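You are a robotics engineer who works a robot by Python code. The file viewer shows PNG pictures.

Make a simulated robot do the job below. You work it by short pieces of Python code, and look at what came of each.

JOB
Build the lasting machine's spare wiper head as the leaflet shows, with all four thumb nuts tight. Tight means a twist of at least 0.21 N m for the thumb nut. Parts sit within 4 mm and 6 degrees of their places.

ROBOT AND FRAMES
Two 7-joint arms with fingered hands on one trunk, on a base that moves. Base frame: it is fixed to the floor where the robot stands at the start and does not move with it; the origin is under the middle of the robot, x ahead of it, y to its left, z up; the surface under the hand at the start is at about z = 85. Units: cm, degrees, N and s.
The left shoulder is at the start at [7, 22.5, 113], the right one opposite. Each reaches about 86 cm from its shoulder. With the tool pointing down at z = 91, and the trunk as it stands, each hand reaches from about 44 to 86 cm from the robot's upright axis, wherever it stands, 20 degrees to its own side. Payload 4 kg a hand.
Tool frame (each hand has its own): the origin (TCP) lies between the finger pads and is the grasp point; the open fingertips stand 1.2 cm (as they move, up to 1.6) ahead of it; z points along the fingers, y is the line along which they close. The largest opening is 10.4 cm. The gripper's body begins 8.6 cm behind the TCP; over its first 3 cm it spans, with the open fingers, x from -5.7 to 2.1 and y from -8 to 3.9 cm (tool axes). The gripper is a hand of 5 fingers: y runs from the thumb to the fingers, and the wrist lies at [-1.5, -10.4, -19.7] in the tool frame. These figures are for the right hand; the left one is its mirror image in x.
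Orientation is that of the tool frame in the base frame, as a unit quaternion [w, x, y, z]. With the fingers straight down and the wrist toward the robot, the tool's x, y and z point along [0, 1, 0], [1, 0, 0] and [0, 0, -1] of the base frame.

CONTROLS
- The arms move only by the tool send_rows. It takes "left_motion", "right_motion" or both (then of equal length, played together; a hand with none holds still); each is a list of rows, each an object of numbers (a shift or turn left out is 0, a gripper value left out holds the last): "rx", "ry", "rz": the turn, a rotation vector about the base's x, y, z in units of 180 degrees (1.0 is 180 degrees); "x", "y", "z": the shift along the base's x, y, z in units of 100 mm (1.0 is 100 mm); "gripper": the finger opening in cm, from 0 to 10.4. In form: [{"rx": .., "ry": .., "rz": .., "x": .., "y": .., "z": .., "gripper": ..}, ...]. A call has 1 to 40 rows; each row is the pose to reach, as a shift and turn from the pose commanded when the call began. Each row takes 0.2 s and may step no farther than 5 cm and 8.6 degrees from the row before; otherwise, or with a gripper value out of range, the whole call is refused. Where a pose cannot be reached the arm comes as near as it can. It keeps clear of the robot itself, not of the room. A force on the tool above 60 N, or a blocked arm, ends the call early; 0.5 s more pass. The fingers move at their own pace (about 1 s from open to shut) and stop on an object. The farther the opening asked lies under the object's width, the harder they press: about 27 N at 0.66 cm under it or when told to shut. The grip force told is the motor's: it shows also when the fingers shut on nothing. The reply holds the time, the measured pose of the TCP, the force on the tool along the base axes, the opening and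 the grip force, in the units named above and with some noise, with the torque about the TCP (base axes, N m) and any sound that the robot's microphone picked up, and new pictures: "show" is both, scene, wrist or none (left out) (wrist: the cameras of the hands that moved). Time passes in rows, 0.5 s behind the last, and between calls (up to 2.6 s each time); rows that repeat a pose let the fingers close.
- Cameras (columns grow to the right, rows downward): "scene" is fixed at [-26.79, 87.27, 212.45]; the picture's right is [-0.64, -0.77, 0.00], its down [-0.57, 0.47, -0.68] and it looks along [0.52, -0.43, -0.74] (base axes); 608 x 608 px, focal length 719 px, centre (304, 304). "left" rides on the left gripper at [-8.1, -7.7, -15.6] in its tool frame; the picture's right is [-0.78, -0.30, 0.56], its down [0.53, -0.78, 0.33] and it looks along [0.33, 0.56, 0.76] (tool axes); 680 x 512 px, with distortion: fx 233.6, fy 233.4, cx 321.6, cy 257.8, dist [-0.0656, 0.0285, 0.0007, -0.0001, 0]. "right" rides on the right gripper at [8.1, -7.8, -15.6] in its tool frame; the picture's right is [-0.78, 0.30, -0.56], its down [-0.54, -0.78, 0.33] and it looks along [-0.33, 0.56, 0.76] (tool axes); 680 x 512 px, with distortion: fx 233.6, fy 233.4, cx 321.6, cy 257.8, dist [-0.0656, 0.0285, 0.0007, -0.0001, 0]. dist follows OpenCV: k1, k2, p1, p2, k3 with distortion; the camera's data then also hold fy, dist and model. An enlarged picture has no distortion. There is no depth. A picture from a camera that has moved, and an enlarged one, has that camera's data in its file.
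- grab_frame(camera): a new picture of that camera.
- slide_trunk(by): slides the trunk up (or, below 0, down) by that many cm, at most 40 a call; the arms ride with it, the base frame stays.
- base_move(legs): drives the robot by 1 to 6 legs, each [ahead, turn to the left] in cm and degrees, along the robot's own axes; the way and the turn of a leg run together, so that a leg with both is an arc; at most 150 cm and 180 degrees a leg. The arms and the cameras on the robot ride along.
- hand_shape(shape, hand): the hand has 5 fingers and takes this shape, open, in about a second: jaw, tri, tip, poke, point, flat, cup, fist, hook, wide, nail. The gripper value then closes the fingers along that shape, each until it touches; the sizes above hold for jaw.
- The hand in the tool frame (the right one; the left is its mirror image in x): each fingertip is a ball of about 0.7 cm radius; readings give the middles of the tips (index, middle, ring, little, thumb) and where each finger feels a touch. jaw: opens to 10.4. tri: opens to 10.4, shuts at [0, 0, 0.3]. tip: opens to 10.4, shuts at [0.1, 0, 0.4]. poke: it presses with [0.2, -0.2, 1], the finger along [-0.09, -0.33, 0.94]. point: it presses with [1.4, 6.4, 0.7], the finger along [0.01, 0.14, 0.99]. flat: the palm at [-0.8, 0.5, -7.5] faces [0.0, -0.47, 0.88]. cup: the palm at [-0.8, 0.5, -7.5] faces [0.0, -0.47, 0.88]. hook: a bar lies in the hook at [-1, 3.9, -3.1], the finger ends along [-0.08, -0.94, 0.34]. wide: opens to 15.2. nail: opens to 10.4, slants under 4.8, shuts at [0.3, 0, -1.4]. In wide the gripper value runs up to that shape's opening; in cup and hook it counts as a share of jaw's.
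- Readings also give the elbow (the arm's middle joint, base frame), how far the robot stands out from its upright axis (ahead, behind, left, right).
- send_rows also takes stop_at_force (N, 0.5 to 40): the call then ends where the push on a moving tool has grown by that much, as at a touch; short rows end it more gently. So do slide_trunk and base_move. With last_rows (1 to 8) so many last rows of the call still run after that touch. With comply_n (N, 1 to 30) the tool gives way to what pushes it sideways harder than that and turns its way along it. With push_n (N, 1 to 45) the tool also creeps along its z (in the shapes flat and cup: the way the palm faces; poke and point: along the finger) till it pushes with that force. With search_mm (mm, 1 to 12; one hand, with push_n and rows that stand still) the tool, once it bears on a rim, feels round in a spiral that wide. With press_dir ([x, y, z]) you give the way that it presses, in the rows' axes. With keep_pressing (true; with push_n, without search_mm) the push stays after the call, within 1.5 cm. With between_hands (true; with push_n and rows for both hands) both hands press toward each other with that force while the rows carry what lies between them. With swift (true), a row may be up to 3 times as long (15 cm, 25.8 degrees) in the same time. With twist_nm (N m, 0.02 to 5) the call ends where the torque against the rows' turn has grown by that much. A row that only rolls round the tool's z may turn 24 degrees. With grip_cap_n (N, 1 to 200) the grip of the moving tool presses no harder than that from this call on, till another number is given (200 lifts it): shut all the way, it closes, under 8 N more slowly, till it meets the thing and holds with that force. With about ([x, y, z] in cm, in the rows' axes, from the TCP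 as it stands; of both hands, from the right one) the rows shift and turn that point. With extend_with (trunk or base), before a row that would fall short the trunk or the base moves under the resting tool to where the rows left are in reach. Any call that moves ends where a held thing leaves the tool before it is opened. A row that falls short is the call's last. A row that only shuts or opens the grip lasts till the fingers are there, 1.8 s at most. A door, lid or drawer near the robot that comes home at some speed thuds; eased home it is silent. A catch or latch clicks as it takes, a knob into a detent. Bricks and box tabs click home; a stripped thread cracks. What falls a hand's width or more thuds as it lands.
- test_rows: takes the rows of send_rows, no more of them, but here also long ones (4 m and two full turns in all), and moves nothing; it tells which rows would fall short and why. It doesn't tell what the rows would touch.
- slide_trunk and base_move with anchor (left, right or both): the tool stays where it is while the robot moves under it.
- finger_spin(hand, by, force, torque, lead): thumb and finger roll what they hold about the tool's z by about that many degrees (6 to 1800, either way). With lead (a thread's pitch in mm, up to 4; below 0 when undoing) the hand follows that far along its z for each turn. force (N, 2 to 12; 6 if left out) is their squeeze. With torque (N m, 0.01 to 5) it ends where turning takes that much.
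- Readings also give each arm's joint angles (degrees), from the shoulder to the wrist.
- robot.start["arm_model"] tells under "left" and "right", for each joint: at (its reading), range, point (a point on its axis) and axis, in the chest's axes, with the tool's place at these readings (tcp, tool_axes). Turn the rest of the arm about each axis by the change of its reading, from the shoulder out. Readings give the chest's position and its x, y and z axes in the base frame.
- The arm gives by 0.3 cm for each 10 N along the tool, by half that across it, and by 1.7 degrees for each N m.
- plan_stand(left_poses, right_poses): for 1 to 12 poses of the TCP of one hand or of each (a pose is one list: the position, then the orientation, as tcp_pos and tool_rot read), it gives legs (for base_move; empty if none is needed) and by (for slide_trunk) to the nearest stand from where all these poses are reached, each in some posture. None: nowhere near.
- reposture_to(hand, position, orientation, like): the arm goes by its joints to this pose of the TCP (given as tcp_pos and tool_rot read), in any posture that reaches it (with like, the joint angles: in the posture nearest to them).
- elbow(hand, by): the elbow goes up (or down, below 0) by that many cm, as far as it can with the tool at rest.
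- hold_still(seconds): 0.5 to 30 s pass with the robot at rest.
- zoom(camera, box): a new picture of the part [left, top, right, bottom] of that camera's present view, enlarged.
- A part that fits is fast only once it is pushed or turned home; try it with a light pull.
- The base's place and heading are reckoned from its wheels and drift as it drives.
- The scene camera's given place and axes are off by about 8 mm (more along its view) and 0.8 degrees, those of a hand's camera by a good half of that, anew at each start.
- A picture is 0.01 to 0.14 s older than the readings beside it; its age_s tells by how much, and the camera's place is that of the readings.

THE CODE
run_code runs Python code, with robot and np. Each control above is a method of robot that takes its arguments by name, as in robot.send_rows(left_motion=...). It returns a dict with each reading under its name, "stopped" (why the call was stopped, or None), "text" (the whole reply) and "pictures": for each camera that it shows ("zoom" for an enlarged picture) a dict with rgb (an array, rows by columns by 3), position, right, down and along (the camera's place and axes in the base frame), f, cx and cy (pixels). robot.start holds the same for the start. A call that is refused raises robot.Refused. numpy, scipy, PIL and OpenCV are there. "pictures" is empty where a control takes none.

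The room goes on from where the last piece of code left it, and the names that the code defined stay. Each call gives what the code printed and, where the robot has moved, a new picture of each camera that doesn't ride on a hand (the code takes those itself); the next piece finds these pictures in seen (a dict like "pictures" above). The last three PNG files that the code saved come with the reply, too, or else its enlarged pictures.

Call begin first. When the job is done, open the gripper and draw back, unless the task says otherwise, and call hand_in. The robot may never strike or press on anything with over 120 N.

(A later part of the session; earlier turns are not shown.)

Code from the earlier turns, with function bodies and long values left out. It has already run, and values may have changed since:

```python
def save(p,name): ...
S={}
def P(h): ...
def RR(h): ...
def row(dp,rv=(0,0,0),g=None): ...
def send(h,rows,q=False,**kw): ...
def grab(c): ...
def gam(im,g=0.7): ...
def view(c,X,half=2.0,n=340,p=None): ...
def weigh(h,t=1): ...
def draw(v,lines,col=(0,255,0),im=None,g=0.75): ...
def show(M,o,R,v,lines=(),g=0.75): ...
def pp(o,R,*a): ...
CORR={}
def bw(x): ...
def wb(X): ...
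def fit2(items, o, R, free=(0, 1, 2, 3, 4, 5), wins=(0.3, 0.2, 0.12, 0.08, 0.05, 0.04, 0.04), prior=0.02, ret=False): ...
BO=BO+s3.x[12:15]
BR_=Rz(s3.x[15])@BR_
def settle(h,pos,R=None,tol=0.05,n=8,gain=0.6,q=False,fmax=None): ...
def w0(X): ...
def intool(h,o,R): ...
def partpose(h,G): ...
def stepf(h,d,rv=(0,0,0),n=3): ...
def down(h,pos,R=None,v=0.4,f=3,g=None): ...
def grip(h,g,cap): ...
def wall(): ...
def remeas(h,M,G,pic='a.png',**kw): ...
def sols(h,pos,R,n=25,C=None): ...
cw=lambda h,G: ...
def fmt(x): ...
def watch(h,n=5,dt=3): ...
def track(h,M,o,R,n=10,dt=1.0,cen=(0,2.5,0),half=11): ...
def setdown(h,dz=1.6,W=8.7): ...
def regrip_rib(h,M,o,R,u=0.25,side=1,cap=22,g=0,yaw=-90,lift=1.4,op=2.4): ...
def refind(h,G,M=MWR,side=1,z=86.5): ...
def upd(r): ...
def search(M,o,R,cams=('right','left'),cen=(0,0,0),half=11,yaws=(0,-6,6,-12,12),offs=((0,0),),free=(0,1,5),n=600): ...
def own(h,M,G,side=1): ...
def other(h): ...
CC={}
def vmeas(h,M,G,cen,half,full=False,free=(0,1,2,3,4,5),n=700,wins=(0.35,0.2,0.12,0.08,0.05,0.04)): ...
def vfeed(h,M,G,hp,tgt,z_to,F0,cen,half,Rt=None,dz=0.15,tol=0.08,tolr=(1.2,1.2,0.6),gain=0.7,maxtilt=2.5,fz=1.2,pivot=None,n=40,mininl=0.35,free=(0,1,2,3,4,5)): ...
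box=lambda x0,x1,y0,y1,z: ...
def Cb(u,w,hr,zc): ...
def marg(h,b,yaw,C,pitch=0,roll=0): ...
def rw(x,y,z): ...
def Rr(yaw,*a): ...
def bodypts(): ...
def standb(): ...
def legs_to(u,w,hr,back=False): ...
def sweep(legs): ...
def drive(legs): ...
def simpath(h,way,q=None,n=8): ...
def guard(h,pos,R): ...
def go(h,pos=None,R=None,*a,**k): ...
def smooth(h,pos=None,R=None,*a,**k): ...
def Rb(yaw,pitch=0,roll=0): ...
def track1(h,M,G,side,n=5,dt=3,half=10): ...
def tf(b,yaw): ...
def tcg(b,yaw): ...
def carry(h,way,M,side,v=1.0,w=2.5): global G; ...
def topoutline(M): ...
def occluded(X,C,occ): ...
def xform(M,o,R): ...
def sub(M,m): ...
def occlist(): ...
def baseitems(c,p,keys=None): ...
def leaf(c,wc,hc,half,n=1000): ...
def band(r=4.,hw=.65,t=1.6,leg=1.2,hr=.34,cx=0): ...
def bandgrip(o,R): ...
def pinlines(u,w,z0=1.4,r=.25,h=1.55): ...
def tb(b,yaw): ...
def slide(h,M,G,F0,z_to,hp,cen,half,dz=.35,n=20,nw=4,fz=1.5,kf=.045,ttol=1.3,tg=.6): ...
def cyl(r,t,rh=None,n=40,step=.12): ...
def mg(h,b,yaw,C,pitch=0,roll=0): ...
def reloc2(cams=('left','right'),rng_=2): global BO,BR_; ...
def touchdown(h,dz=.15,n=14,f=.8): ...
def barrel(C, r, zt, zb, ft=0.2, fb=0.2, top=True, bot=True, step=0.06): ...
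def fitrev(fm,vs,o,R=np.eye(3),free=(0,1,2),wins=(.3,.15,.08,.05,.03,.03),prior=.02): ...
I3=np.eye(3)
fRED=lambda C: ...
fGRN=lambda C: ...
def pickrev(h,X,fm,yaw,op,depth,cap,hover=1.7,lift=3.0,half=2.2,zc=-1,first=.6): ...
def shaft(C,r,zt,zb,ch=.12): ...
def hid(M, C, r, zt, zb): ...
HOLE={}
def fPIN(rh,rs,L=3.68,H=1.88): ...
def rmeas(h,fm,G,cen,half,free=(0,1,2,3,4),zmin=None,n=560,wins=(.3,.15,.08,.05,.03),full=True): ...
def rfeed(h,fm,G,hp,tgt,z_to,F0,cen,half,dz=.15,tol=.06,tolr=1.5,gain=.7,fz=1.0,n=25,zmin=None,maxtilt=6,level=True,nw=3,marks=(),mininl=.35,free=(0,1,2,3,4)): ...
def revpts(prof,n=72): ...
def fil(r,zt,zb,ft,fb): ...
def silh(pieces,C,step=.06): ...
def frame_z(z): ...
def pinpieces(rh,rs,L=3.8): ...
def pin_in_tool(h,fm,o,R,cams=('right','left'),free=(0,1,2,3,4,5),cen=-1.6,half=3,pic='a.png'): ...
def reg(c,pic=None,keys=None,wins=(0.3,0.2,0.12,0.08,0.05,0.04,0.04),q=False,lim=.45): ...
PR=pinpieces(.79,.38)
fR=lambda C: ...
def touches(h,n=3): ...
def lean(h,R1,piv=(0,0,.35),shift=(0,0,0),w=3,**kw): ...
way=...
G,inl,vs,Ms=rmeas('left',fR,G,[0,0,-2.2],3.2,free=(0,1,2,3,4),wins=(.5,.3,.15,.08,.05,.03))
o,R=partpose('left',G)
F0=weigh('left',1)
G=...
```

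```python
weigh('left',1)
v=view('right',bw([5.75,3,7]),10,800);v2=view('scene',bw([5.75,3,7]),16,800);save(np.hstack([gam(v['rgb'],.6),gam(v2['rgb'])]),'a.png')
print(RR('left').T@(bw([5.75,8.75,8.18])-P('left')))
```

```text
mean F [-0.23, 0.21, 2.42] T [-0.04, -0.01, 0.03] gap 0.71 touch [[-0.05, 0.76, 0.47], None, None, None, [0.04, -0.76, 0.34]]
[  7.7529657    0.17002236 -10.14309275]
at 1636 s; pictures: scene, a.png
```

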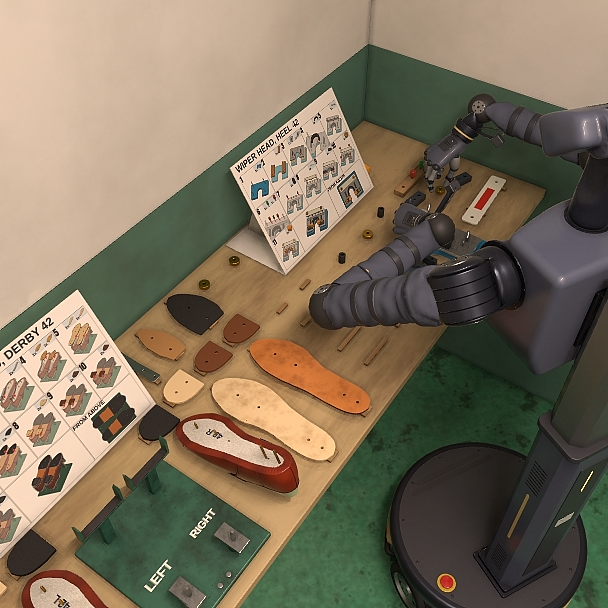

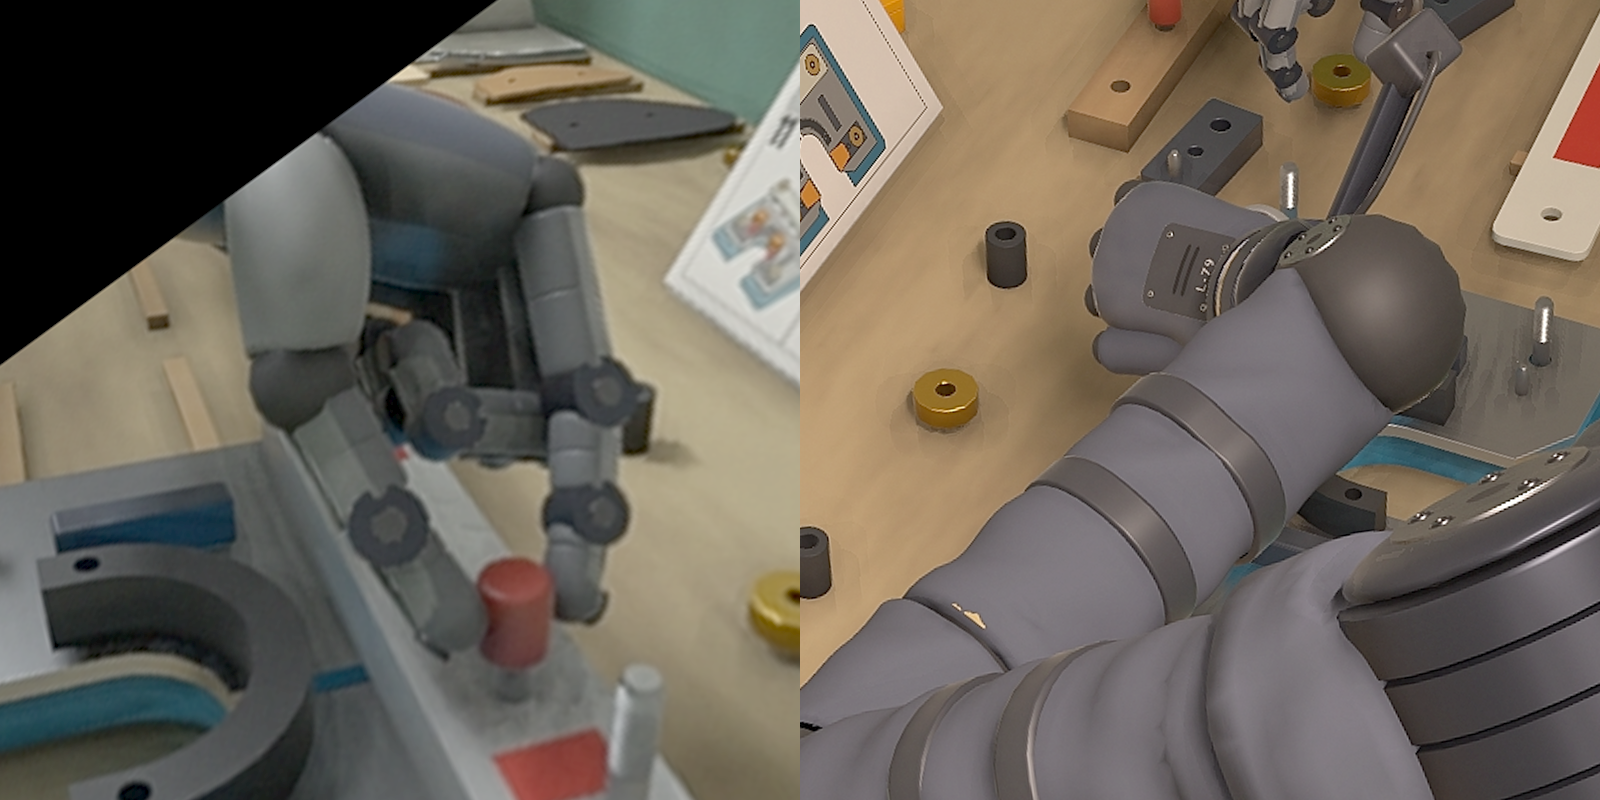

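```python
print(stepf('left',[0,0,.06]))
send('left',[row([0,0,0],g=2.7)]*4,q=True)
o,R=partpose('left',G)
down('left',P('left')+[0,0,3],v=.6)
go('left',P('left')+[0,0,5],fine=False)
go('left',bw([10,10,16]),Rb(-15,0,-15),fine=False)
go('left',bw([9,21,7]),Rb(-75),fine=False)
def pinpose(fm,X,R=I3,pic='a.png',zmin=3.75):
    reg('right',q=True);reg('left',q=True);vs=[view(c,X-[0,0,1.3],2.6,500) for c in('right','left')]
    Ms=[fm(R.T@(v['position']-X)) for v in vs];Ms=[sub(M,(X+M[0]@R.T)[:,2]>BO[2]+zmin) for M in Ms]
    o,R,inl=fit2(list(zip(Ms,vs)),X,R,free=(0,1,2,3,4),wins=(.5,.3,.15,.08,.05,.03));print('top',wb(o).round(2),'tilt',np.degrees((BR_.T@R)[:2,2]).round(1),round(inl,2))
    if pic: save(np.hstack([show(M,o,R,v,g=.6) for M,v in zip(Ms,vs)]),pic)
    return o
X=pinpose(fR,o)
```

```text
[-0.11 -0.22  0.31]
L t1640 p [ 59.31 -21.87  96.23] yaw 15.9 z [ 0.205 -0.648 -0.733] F [0.3, 0.2, 0.1] T [-0.03, -0.01, 0.02] gap 2.5 gf 0.2 stop: None
L t1641 p [ 59.25 -21.8  101.32] yaw 16.0 z [ 0.206 -0.649 -0.733] F [0.2, -0.9, -0.1] T [0.0, 0.02, 0.03] gap 2.5 gf 0.1 stop: None
L t1643 p [ 59.62  -7.5  103.14] yaw 0.3 z [ 0.002 -0.257 -0.966] F [1.2, -0.1, 0.3] T [0.0, 0.05, 0.01] gap 2.5 gf 0.1 stop: None
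L t1645 p [55.68  2.95 94.3 ] yaw -59.1 z [ 0.001 -0.004 -1.   ] F [0.7, 0.0, 0.7] T [0.0, 0.01, 0.02] gap 2.5 gf 0.1 stop: None
top [ 5.8  -3.91  6.71] tilt [-0.9  1.2] 0.87
at 1645 s; pictures: scene, a.png
```

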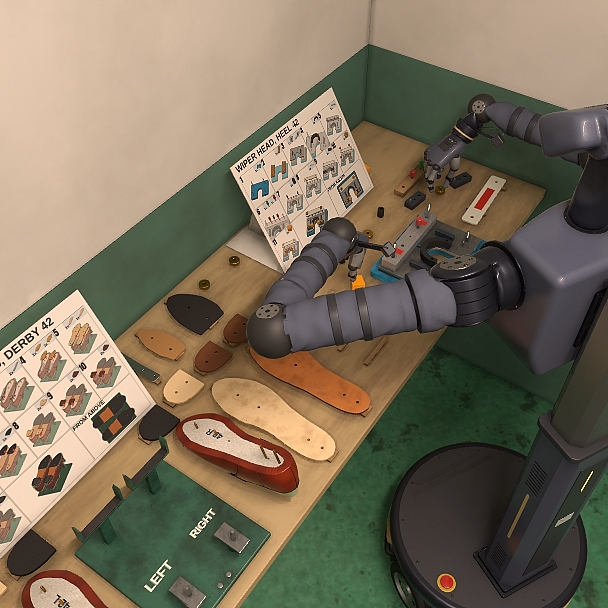

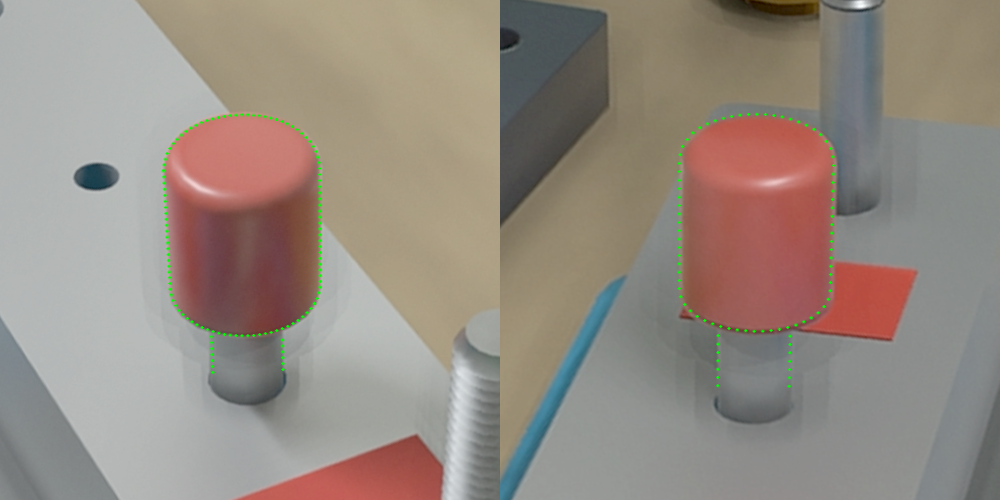

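```python
upd(robot.hand_shape(shape='poke',hand='left'));print(S['left_fingertips'],S['left_finger_gap'])
TIPB=np.array(S['left_fingertips'][0])
def overpin(X,yaw,dz):
    Rg=Rb(yaw);return X+[0,0,dz+.7]-Rg@TIPB,Rg
go('left',bw([8,14,14]),Rb(-45),fine=False)
go('left',*overpin(X,-45,6),fine=False)
down('left',*overpin(X,-45,.8),v=1)
settle('left',*overpin(X,-45,.8),tol=.06,n=4,gain=.8,q=True)
reg('left');reg('right');print(S['left_fingertips'])
def tipviews(X):
    out=[]
    for c in('right','left'):
        v=view(c,X+[0,0,.5],3.5,600);p=grab('left');A_,t_=CORR.get('left',(I3,np.zeros(3)))
        B=A_@(P('left')+RR('left')@np.array(S['left_fingertips'][0]))+t_
        out.append(draw(v,[np.array([B+.7*np.array([np.cos(a),np.sin(a),0]) for a in np.linspace(0,6.29,30)]),np.array([B,B-[0,0,2]]),np.array([X+.57*np.array([np.cos(a),np.sin(a),0]) for a in np.linspace(0,6.29,30)])],g=.6))
    print('ball',wb(B).round(2));save(np.hstack(out),'a.png');return B
B=tipviews(X)
```

```text
[[-0.18, 0.69, 0.55], [0.93, -0.28, -4.47], [2.46, -0.76, -5.12], [3.85, -0.85, -5.61], [-1.07, 0.12, -3.91]] 0.0
L t1648 p [ 56.51  -3.92 101.03] yaw -28.9 z [-0.002 -0.004 -1.   ] F [-0.9, 0.1, 0.1] T [0.0, 0.01, -0.01] gap 0.0 gf 0.0 stop: None
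L t1650 p [ 58.85 -21.94 101.01] yaw -29.4 z [-0.005  0.001 -1.   ] F [-0.3, -0.1, -0.4] T [0.03, 0.0, -0.02] gap 0.0 gf 0.0 stop: None
L t1652 p [ 58.88 -21.17  95.94] yaw -29.3 z [ 0.004  0.    -1.   ] F [-0.2, -0.3, 0.7] T [0.02, -0.03, 0.01] gap 0.0 gf 0.1 stop: None
reg left n 1022  o [-0.09 -0.22  0.04] yaw 0.12 tilt [0. 0.] 0.66
reg right n 1978  o [-0.12 -0.19 -0.14] yaw -0.04 tilt [0. 0.] 0.62
[[-0.21, 0.0, 0.24], [0.84, -0.4, -4.69], [2.48, -0.73, -5.51], [3.72, -0.79, -6.15], [-0.62, -0.26, -4.11]]
ball [ 5.43 -3.29  8.43]
at 1654 s; pictures: scene, a.png
```

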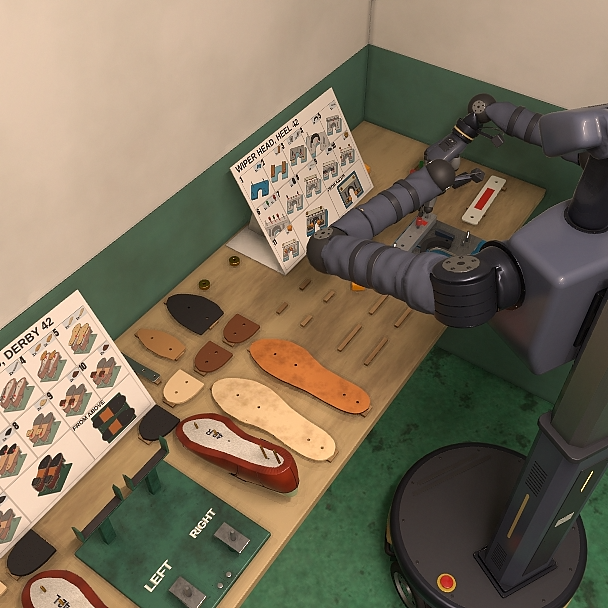

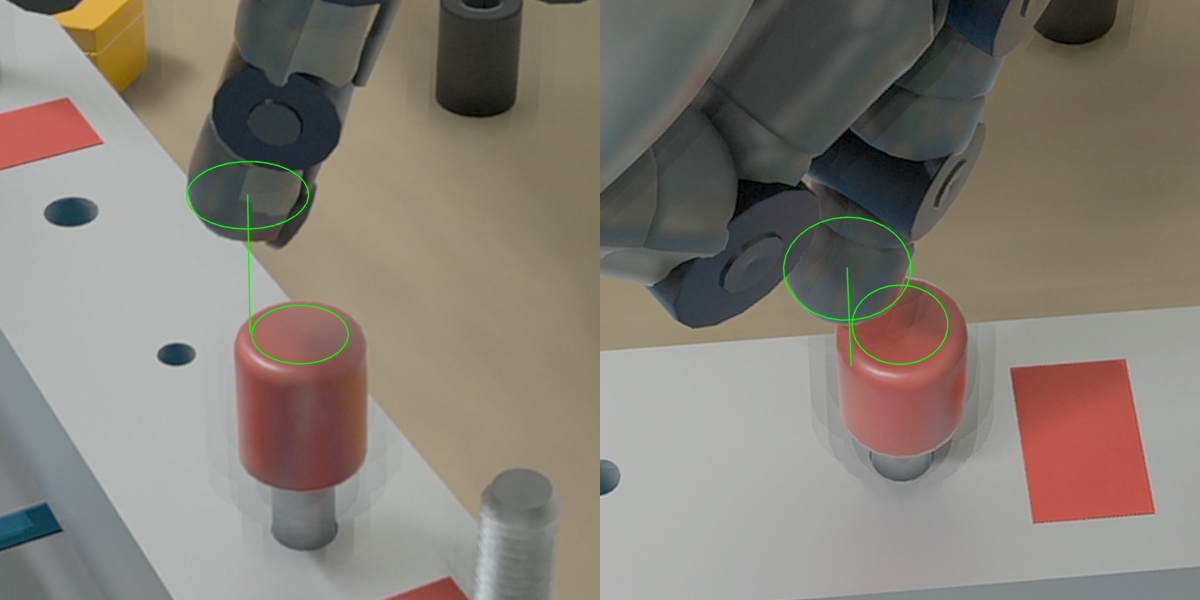

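```python
TIPB=np.array([-.2,.1,.25])
def aimpin(X,yaw,dz=.6):
    settle('left',*overpin(X,yaw,dz),tol=.06,n=4,gain=.8,q=True)
    for i in range(3):
        reg('left',q=True);A_,t_=CORR['left'];B=A_@(P('left')+RR('left')@TIPB)+t_;e=(X-B)*[1,1,0];print('aim',(BR_.T@e).round(2))
        if np.linalg.norm(e)<.09: break
        stepf('left',e*.8)
def press(fmax=8,dz=.15,n=16):
    F0=np.array(upd(robot.hold_still(seconds=.6))['left_mean force'])
    for i in range(n):
        f=stepf('left',[0,0,-dz])-F0;print('(z%.2f|%.1f %.1f %.1f)'%(wb(P('left'))[2],*(BR_.T@f)),end=' ')
        if f[2]>fmax or np.linalg.norm(f[:2])>5: break
    print(S['left_fingertips'][0],fmt(S.get('left_touch')),S.get('heard'))
S.pop('heard',None)
aimpin(X,-45);press(8)
X2=pinpose(fR,X-[0,0,.6],pic=None);B=tipviews(X2)
```

```text
aim [-0.   -0.15  0.  ]
aim [-0.01 -0.15  0.  ]
aim [-0.05 -0.02  0.  ]
(z8.14|-0.5 -0.6 0.6) (z7.99|-0.4 -0.0 0.2) (z7.86|-0.2 -0.6 0.0) (z7.64|-0.6 -0.2 0.4) (z7.59|0.0 -0.3 2.5) (z7.47|0.1 -0.8 2.6) (z7.37|-0.5 -0.5 2.5) (z7.14|0.1 -0.3 3.5) (z6.95|0.2 -0.6 3.2) (z6.73|-0.1 -0.6 2.2) (z6.98|-2.0 0.9 5.2) (z6.96|-2.6 1.3 6.8) (z6.62|-0.6 -0.6 5.8) (z6.59|1.2 -1.3 6.6) (z6.58|2.0 -1.9 8.2) [-0.29, -0.63, 0.07] (-0.48 -0.37 0.87) - - - - None
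top [ 5.76 -3.8   5.82] tilt [-1.5  1.9] 0.81
ball [ 5.53 -3.66  6.52]
at 1672 s; pictures: scene, a.png
```

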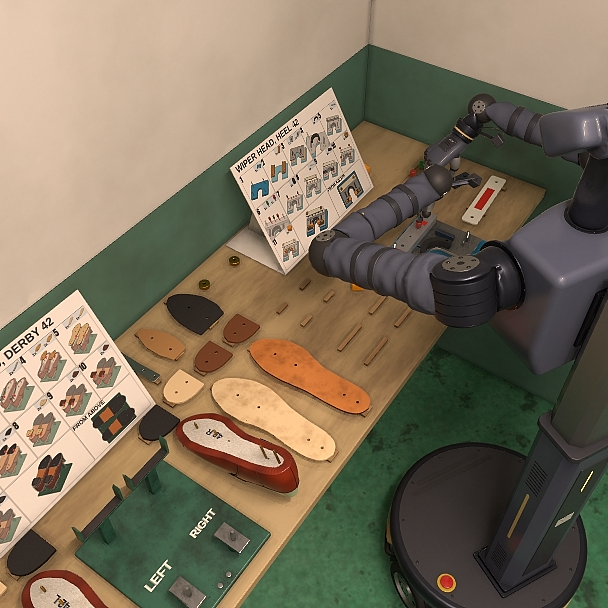

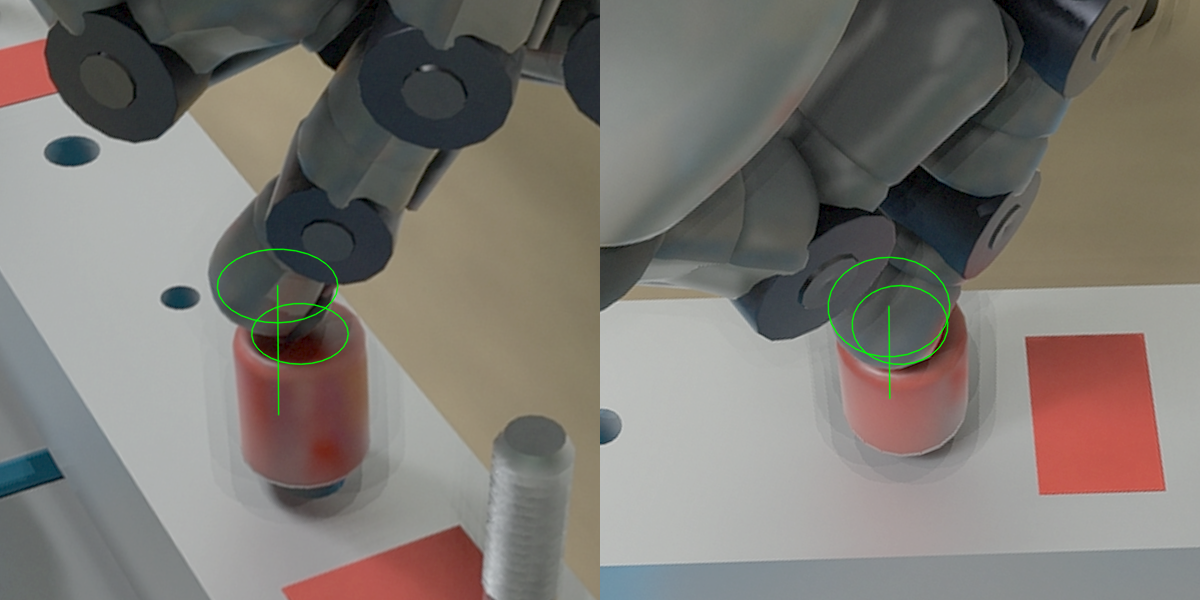

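```python
send('left',[row([0,0,.3*i]) for i in range(1,5)],q=True)
def overpin(X,yaw,dz):
    Rg=Rb(yaw,19,0);return X+[0,0,dz+.7]-Rg@TIPB,Rg
TIPB=np.array([-.2,.15,.25])
X=pinpose(fR,X2,pic=None)
go('left',*overpin(X,-45,1.0),fine=False,v=1,w=4)
aimpin(X,-45,.4);press(16,dz=.15,n=14)
X2=pinpose(fR,X-[0,0,.3],pic=None);B=tipviews(X2)
```

```text
top [ 5.82 -3.89  5.85] tilt [-0.3  0.6] 0.79
L t1675 p [ 59.35 -21.76  94.8 ] yaw -29.0 z [ 0.286 -0.159 -0.945] F [0.5, 0.0, 1.1] T [0.02, -0.03, 0.0] gap 0.0 gf 0.1 stop: None
aim [-0.1  -0.15  0.  ]
aim [ 0.05 -0.01  0.  ]
(z7.02|0.3 -0.7 -0.1) (z6.96|0.3 -0.7 -0.1) (z6.84|0.3 -0.4 -0.2) (z6.69|0.2 -0.8 0.4) (z6.67|0.2 -0.9 3.2) (z6.68|-0.1 -0.9 4.9) (z6.70|0.8 -1.0 7.7) (z6.63|1.0 -1.1 8.7) (z6.62|0.4 -0.5 10.5)   > heard: snap
(z6.17|1.1 -0.8 8.0) (z6.13|0.5 -1.4 8.6) (z6.11|0.9 -1.2 11.3) (z6.10|1.0 -0.1 12.5) (z6.09|0.4 -0.1 14.8) [-0.16, 0.09, 0.33] (-0.52 0.40 1.09) - - - - snap
top [ 5.84 -3.97  5.37] tilt [-0.3 -1.3] 0.8
ball [ 5.84 -3.76  5.81]
at 1689 s; pictures: scene, a.png
```

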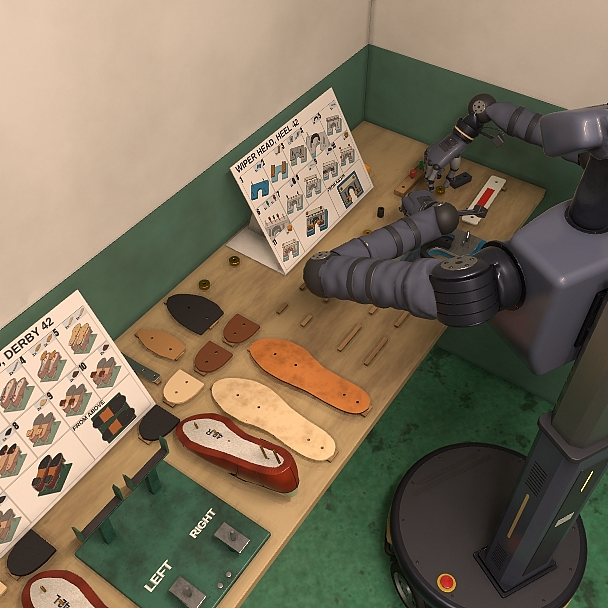

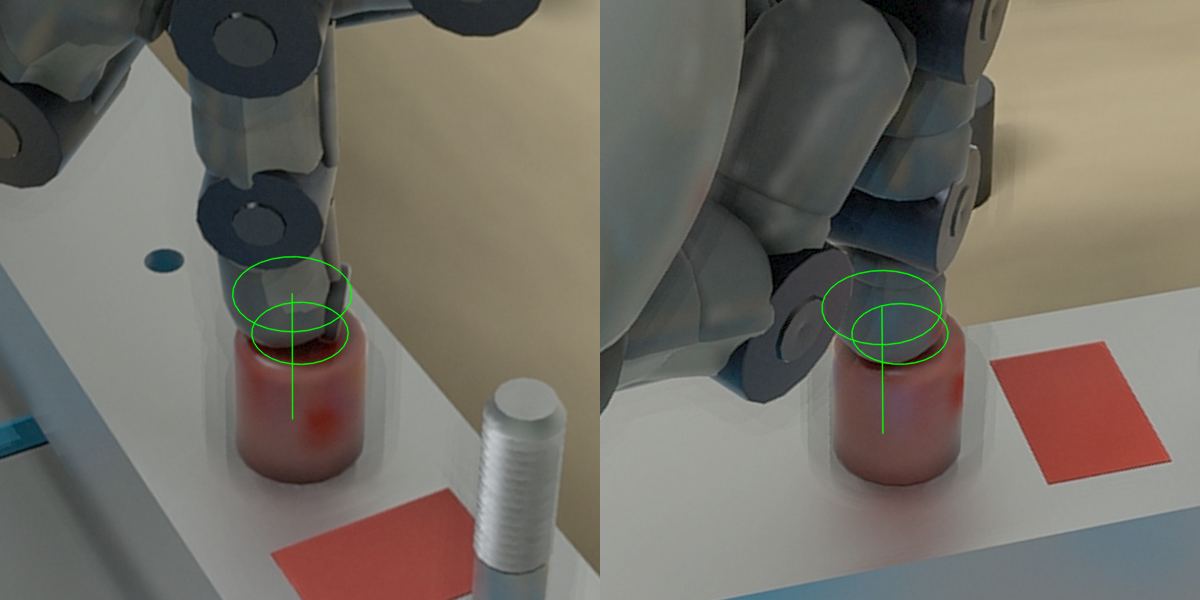

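```python
send('left',[row([0,0,.4*i]) for i in range(1,6)],q=True)
go('left',P('left')+[0,0,5],fine=False)
go('left',bw([9,14,14]),Rb(-60),fine=False)
go('left',bw([9,22,6]),Rb(-85),fine=False)
upd(robot.hand_shape(shape='tri',hand='right')) if False else None
go('right',bw([14,-22,11]),Rb(20),fine=False)
upd(robot.hand_shape(shape='tri',hand='right'))
go('right',bw([18.9,-25.8,8]),Rb(-10),g=2.9,fine=False)
def pickrev(h,X,fm,yaw,op,depth,cap,hover=1.7,lift=3.0,half=2.2,zc=-1,first=.6,off=(0,0),R=I3):
    Rg=Rb(yaw) if np.isscalar(yaw) else yaw;of=-Rg@np.r_[off,0]
    down(h,X+of+[0,0,hover+1.5],Rg,v=1,g=op)
    def look(X,w0):
        v=view(h,X+[0,0,zc],half,400);o,R_,inl,Ms=fitrev(fm,[v],X,R,free=(0,1),wins=(w0,w0/2,.12,.06,.04,.03));print('seen',wb(o).round(2),round(inl,2),'in tool',(RR(h).T@(o-P(h))).round(2));return o,inl,show(Ms[0],o,R_,v,g=.6)
    X,inl,im0=look(X,first)
    settle(h,X+of+[0,0,hover],Rg,tol=.07,n=5,gain=.8,q=True)
    X,inl,im1=look(X,.3)
    if inl<.45: save(np.hstack([im0,im1]),'a.png');raise RuntimeError('poor fit')
    down(h,X+of+[0,0,-depth],Rg,v=.3,f=2.5)
    for i in range(4):
        X,inl,im1=look(X,.25);e=X+of+[0,0,-depth]-P(h)
        if np.linalg.norm(e[:2])<.09 and abs(e[2])<.13: break
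        stepf(h,e*.75)
    send(h,[row([0,0,0],g=0)]*2,grip_cap_n=cap,q=True);touches(h,2)
    G_=intool(h,X,R)
    send(h,[row([0,0,0.25*i]) for i in range(1,int(lift/.25)+1)],q=True,stop_at_force=3)
    touches(h,2)
    v=view(h,partpose(h,G_)[0]+[0,0,zc*1.5],half*2,400);save(np.hstack([im0,im1,gam(v['rgb'],.6)]),'a.png');return G_
fRh=lambda C:silh(PR[:1],C)
G=pickrev('right',bw([18.9,-25.8,2.15]),fRh,-10,2.9,.4,5,off=(0,.1))
```

```text
L t1691 p [ 59.25 -21.66  99.35] yaw -28.8 z [ 0.288 -0.157 -0.945] F [-0.1, 0.2, -0.1] T [0.0, 0.0, 0.0] gap 0.0 gf 0.0 stop: None
L t1693 p [ 57.41  -3.87 100.96] yaw -44.4 z [ 0.001 -0.008 -1.   ] F [-0.9, 0.1, -0.4] T [-0.04, 0.0, 0.02] gap 0.0 gf 0.1 stop: None
L t1694 p [55.65  3.8  93.31] yaw -69.0 z [ 0.  0. -1.] F [-0.1, -1.0, 0.8] T [-0.03, 0.04, 0.02] gap 0.0 gf 0.1 stop: None
R t1696 p [ 72.34 -37.26  98.1 ] yaw 35.7 z [ 0.004 -0.    -1.   ] F [-0.5, 0.0, 1.6] T [-0.03, -0.01, 0.03] gap 2.61 gf 0.0 stop: None
R t1699 p [ 78.02 -39.43  95.31] yaw 5.6 z [-0.007  0.001 -1.   ] F [-0.6, 0.6, -0.4] T [-0.03, -0.01, 0.02] gap 3.05 gf 2.5 stop: None
R t1700 p [ 77.63 -39.56  92.27] yaw 5.8 z [ 0.003  0.    -1.   ] F [-1.0, -0.5, -1.1] T [0.0, 0.01, 0.0] gap 2.83 gf 0.1 stop: None
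seen [ 18.93 -25.94   2.15] 0.96 in tool [-0.08  0.35  2.96]
seen [ 18.99 -25.94   2.15] 0.93 in tool [-0.07  0.24  1.7 ]
R t1705 p [ 77.96 -39.81  88.9 ] yaw 5.8 z [ 0.001  0.001 -1.   ] F [0.7, -0.1, 0.6] T [0.0, -0.02, 0.0] gap 2.83 gf 0.2 stop: None
seen [ 18.93 -25.88   2.15] 0.99 in tool [ 0.26  0.04 -0.41]
seen [ 19.01 -25.93   2.15] 0.99 in tool [ 0.03  0.14 -0.41]
gap 0.84 gf 4.8 [0] touch [0.44 0.56 0.37] normal [-0.8  -0.59  0.  ] [1] touch [-0.57  0.67  0.38] normal [ 0.72 -0.7   0.04] [4] touch [-0.   -0.69  0.32] normal [0.01 1.   0.1 ]
gap 0.81 gf 4.9 [0] touch [0.5  0.59 0.39] normal [-0.78 -0.63  0.04] [1] touch [-0.48  0.68  0.45] normal [ 0.79 -0.6   0.15] [4] touch [ 0.   -0.67  0.32] normal [0.01 1.   0.09]
at 1712 s; pictures: scene, a.png
```

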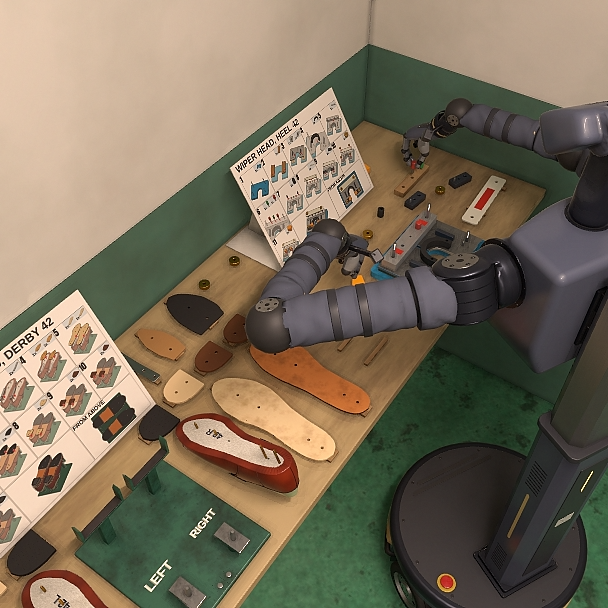

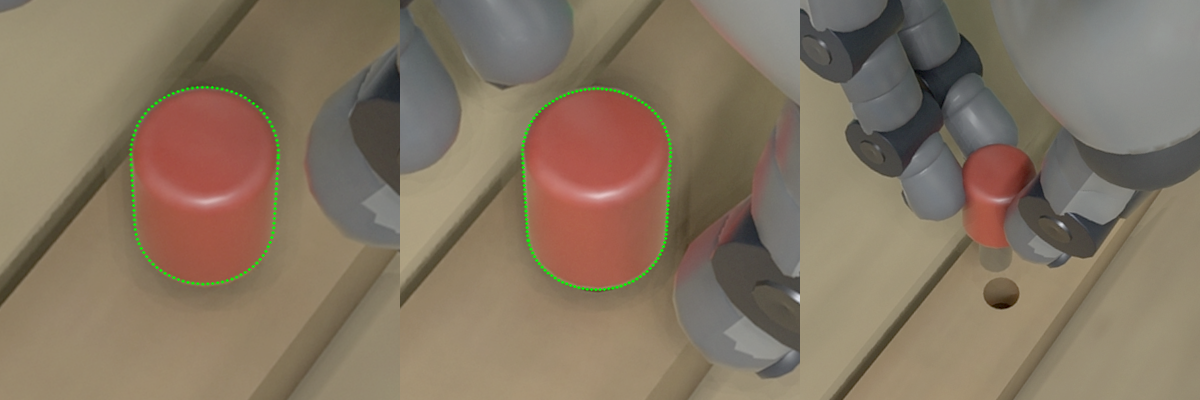

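```python
smooth('right',bw([18.5,-22,13.5]),Rb(0),v=1.5,q=True)
smooth('right',bw([7,2,13.5]),Rb(20),v=2,w=4,q=True)
smooth('right',bw([5.7,4,8.6]),Rb(20),v=1.5,q=True)
CC.clear();F0=weigh('right',.6)
res,G=rfeed('right',fR,G,[0,0,-3.8],HOLE['L'],3.85,F0,[0,0,-2.4],3.0,dz=.6,tolr=2.0,tol=.07,fz=1.5)
```

```text
mean F [-0.01, 0.03, 0.15] T [0.02, -0.02, -0.02] gap 0.71 touch [[0.53, 0.62, 0.42], [-0.6, 0.66, 0.41], None, None, [-0.02, -0.68, 0.32]]
(-0.02 -0.16 z4.89 t0.6,1.0 i0.76|0.0 0.0 0.0) (0.02 -0.04 z4.90 t0.6,1.0 i0.74|0.1 -0.1 -0.5) (0.05 -0.03 z4.33 t1.0,1.0 i0.77|-0.2 0.3 -0.2) (-0.02 0.07 z3.83 t1.0,0.3 i0.81|-0.1 -0.0 -0.5) (-0.00 0.08 z3.82 t0.9,0.4 i0.77|-0.2 -0.4 -0.2) 
 done
at 1724 s; pictures: scene, a.png
```

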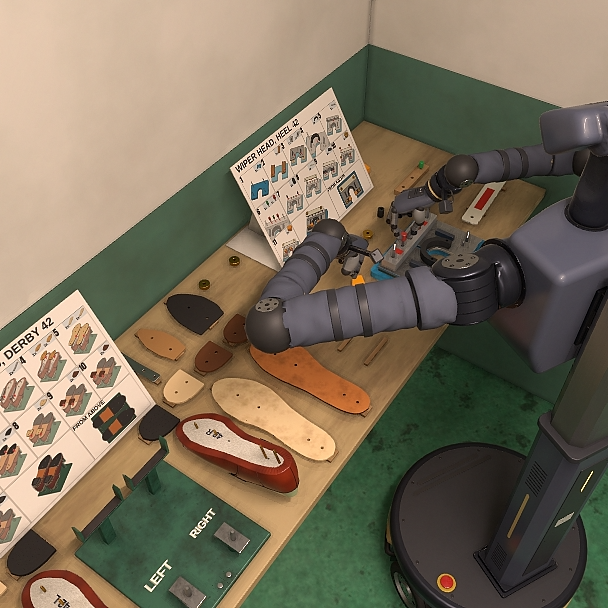

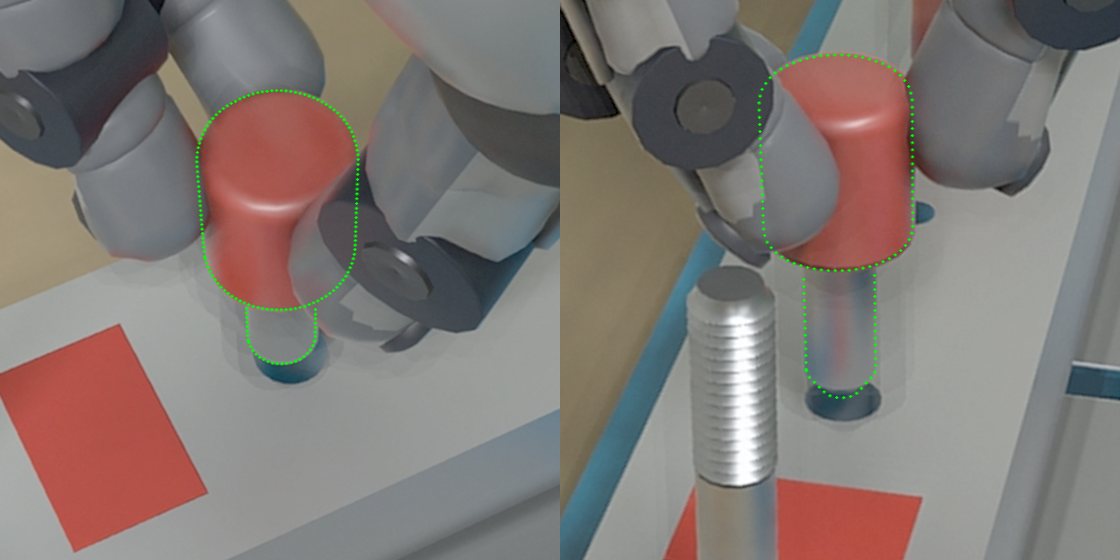

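```python
F0=weigh('right',1)
res,G=rfeed('right',fR,G,[0,0,-3.8],HOLE['L'],3.1,F0,[0,0,-2.0],3.0,dz=.2,level=False,tol=.08,fz=1.3,zmin=3.75,n=12,maxtilt=7)
if res=='done' or wb(partpose('right',G)[0])[2]<7.0:
    res,G=rfeed('right',fR,G,[0,0,-3.8],HOLE['L'],2.5,F0,[0,0,-2.0],3.0,dz=.2,level=False,tol=.15,fz=4,zmin=3.75,n=7,maxtilt=7)
```

```text
mean F [0.09, -0.31, -0.28] T [0.0, 0.03, -0.03] gap 0.71 touch [[0.49, 0.63, 0.36], [-0.64, 0.66, 0.41], None, None, [-0.01, -0.75, 0.3]]
(-0.01 0.08 z3.84 t0.7,0.4 i0.77|0.0 0.0 0.0) (0.00 -0.06 z3.82 t0.5,0.4 i0.78|-0.1 0.6 0.0) (0.01 -0.07 z3.67 t0.9,0.4 i0.80|-0.3 0.4 0.1) (-0.03 0.03 z3.47 t0.9,0.2 i0.78|-0.1 0.7 0.1) (0.01 0.00 z3.28 t0.9,0.7 i0.77|0.2 0.4 0.3) (0.03 0.02 z3.09 t0.4,-0.1 i0.76|0.1 0.3 0.6) 
 done
(0.03 0.02 z3.09 t0.5,-0.1 i0.78|0.0 0.0 0.0) (-0.00 -0.01 z2.97 t1.3,0.4 i0.78|-0.2 0.3 1.6) (0.00 -0.01 z2.86 t1.2,0.5 i0.77|0.1 0.1 3.2) (-0.02 -0.01 z2.76 t1.8,1.0 i0.78|-0.5 0.0 4.5) 
 touch
at 1731 s; pictures: scene, a.png
```

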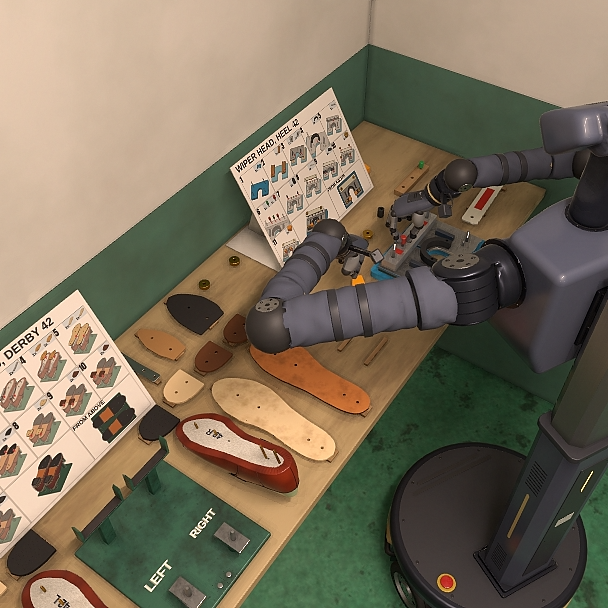

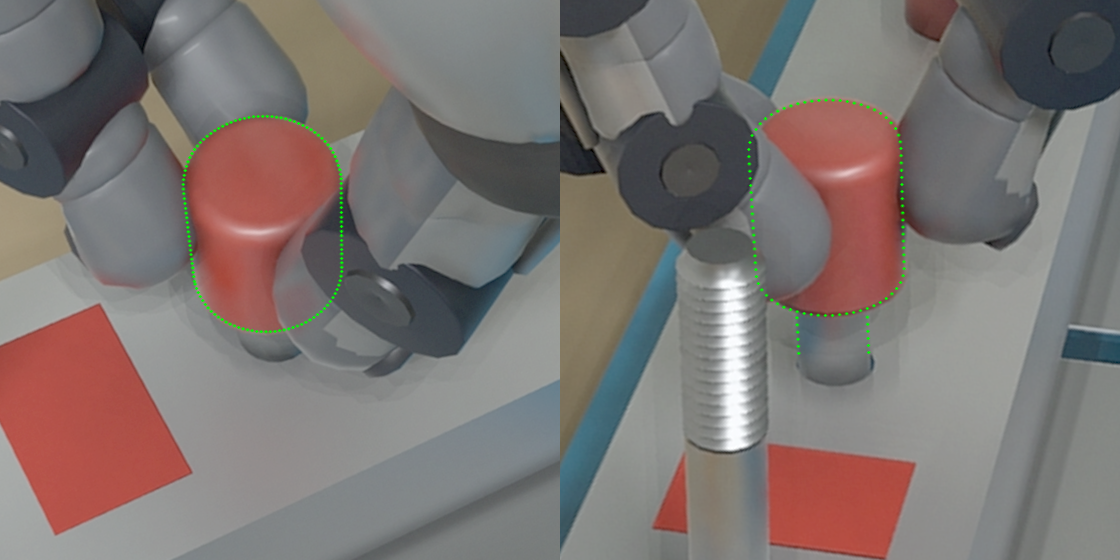

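```python
stepf('right',[0,0,.12])
send('right',[row([0,0,0],g=2.7)]*4,q=True)
o,R=partpose('right',G)
down('right',P('right')+[0,0,2.5],v=.6)
go('right',P('right')+[0,0,4],fine=False)
go('right',bw([8,-17,12]),Rb(55),fine=False)
go('right',bw([8,-18,7]),Rb(60),fine=False)
X=pinpose(fR,o,pic=None)
go('left',bw([9,16,15]),Rb(-45,19),fine=False)
go('left',*overpin(X,-45,6),fine=False)
down('left',*overpin(X,-45,.8),v=1)
S.pop('heard',None)
aimpin(X,-45,.4);press(14,dz=.18,n=24)
X2=pinpose(fR,X-[0,0,1.15],pic=None);B=tipviews(X2)
```

```text
R t1734 p [ 57.12 -14.33  95.92] yaw 35.9 z [ 0.  0. -1.] F [0.6, -0.2, -1.3] T [0.02, -0.01, 0.0] gap 2.74 gf 0.2 stop: None
R t1735 p [ 56.87 -14.34  99.83] yaw 35.9 z [ 0.001  0.002 -1.   ] F [0.2, 0.5, 0.7] T [-0.03, 0.0, -0.03] gap 2.74 gf 0.1 stop: None
R t1737 p [ 65.22 -33.75  99.2 ] yaw 70.5 z [-0.002  0.    -1.   ] F [-0.4, 0.1, -0.1] T [0.01, 0.02, -0.01] gap 2.74 gf 0.1 stop: None
R t1738 p [ 65.32 -35.06  94.04] yaw 75.9 z [ 0.002  0.002 -1.   ] F [-0.3, -0.2, 0.4] T [-0.03, -0.02, 0.02] gap 2.74 gf 0.0 stop: None
top [5.82 4.22 6.61] tilt [0.4 1.8] 0.91
L t1740 p [ 56.9   -1.94 102.13] yaw -29.5 z [ 0.283 -0.159 -0.946] F [0.1, -0.1, 0.3] T [-0.03, 0.0, -0.01] gap 0.0 gf 0.1 stop: None
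L t1742 p [ 56.88 -13.96 100.79] yaw -29.1 z [ 0.282 -0.157 -0.947] F [-0.4, 0.8, 0.0] T [-0.03, -0.03, 0.03] gap 0.0 gf 0.1 stop: None
L t1745 p [ 57.26 -13.66  95.45] yaw -29.2 z [ 0.282 -0.157 -0.946] F [0.0, 0.2, 0.6] T [-0.03, 0.01, 0.0] gap 0.0 gf 0.0 stop: None
aim [ 0.01 -0.12  0.  ]
aim [-0.13  0.1   0.  ]
aim [-0.14 -0.08  0.  ]
(z7.61|-0.4 0.0 -0.2) (z7.38|-0.0 -0.0 -0.2) (z7.42|0.0 -0.3 2.2) (z7.19|-0.2 0.1 2.6) (z6.93|0.1 -0.4 2.6) (z6.92|-0.1 -0.3 2.9) (z6.75|-0.2 -1.4 4.0) (z6.62|-0.0 -1.3 6.4) (z6.69|1.6 -1.2 8.1) (z6.67|1.7 -1.7 10.1) (z6.60|2.8 -1.9 13.4) (z5.66|-3.1 2.5 0.8) (z5.80|-6.3 4.5 4.0) [-0.3, -0.39, 0.19] (-0.21 0.22 0.30) - - - - None
top [6.22 4.59 5.31] tilt [1.9 0.6] 0.72
ball [4.96 4.59 5.41]
at 1760 s; pictures: scene, a.png
```

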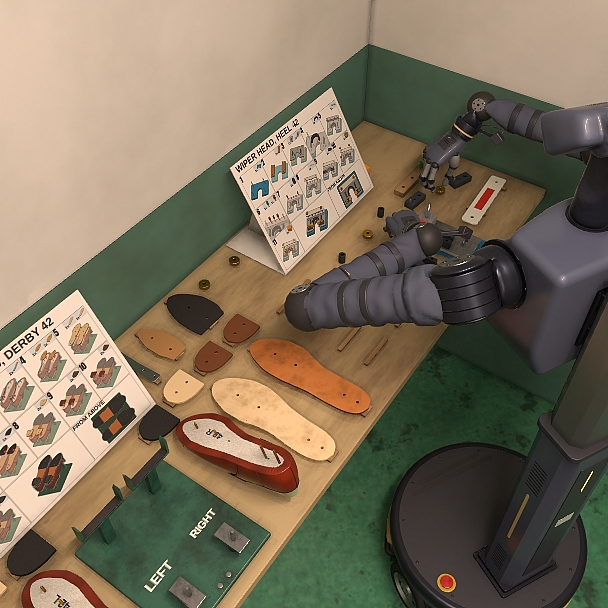

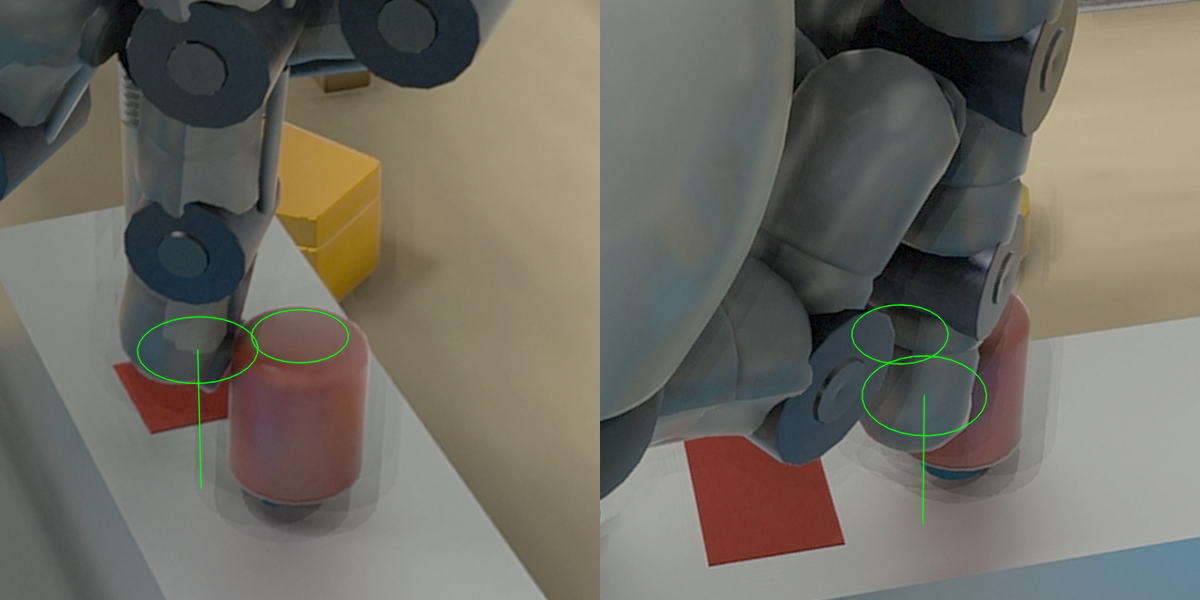

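```python
print(stepf('left',BR_@[-.35,.3,.1]))
send('left',[row([0,0,.4*i]) for i in range(1,6)],q=True)
X=pinpose(fR,bw([5.8,4.05,5.85]),pic='b.png')
TIPB=np.array([-.25,.1,.25])
def press(fmax=8,dz=.15,n=16,stop_on_snap=True):
    S.pop('heard',None);F0=np.array(upd(robot.hold_still(seconds=.6))['left_mean force']);f=np.zeros(3);k=0
    for i in range(n):
        lat=np.linalg.norm(f[:2]);d=np.r_[np.clip(f[:2]*.05,-.12,.12)*(lat>.8),-dz*(lat<2.2)]
        f=stepf('left',d)-F0;print('(z%.2f|%.1f %.1f %.1f)'%(wb(P('left'))[2],*(BR_.T@f)),end=' ')
        if S.get('heard'): break
        if f[2]>fmax or np.linalg.norm(f[:2])>4: break
    print(S['left_fingertips'][0],fmt(S.get('left_touch')),S.get('heard'))
go('left',*overpin(X,-45,.6),fine=False,v=.6)
aimpin(X,-45,.4);B=tipviews(X)
```

```text
[-4.87  1.07  2.02]
top [5.86 3.96 5.75] tilt [ 0.3 -1.3] 0.83
L t1764 p [ 57.28 -14.03  94.49] yaw -29.2 z [ 0.282 -0.157 -0.946] F [-0.5, -1.1, 1.0] T [0.03, 0.01, -0.01] gap 0.0 gf 0.0 stop: None
aim [-0.22 -0.16  0.  ]
aim [0.07 0.08 0.  ]
aim [0.08 0.09 0.  ]
ball [5.69 3.97 6.68]
at 1767 s; pictures: scene, b.png, a.png
```

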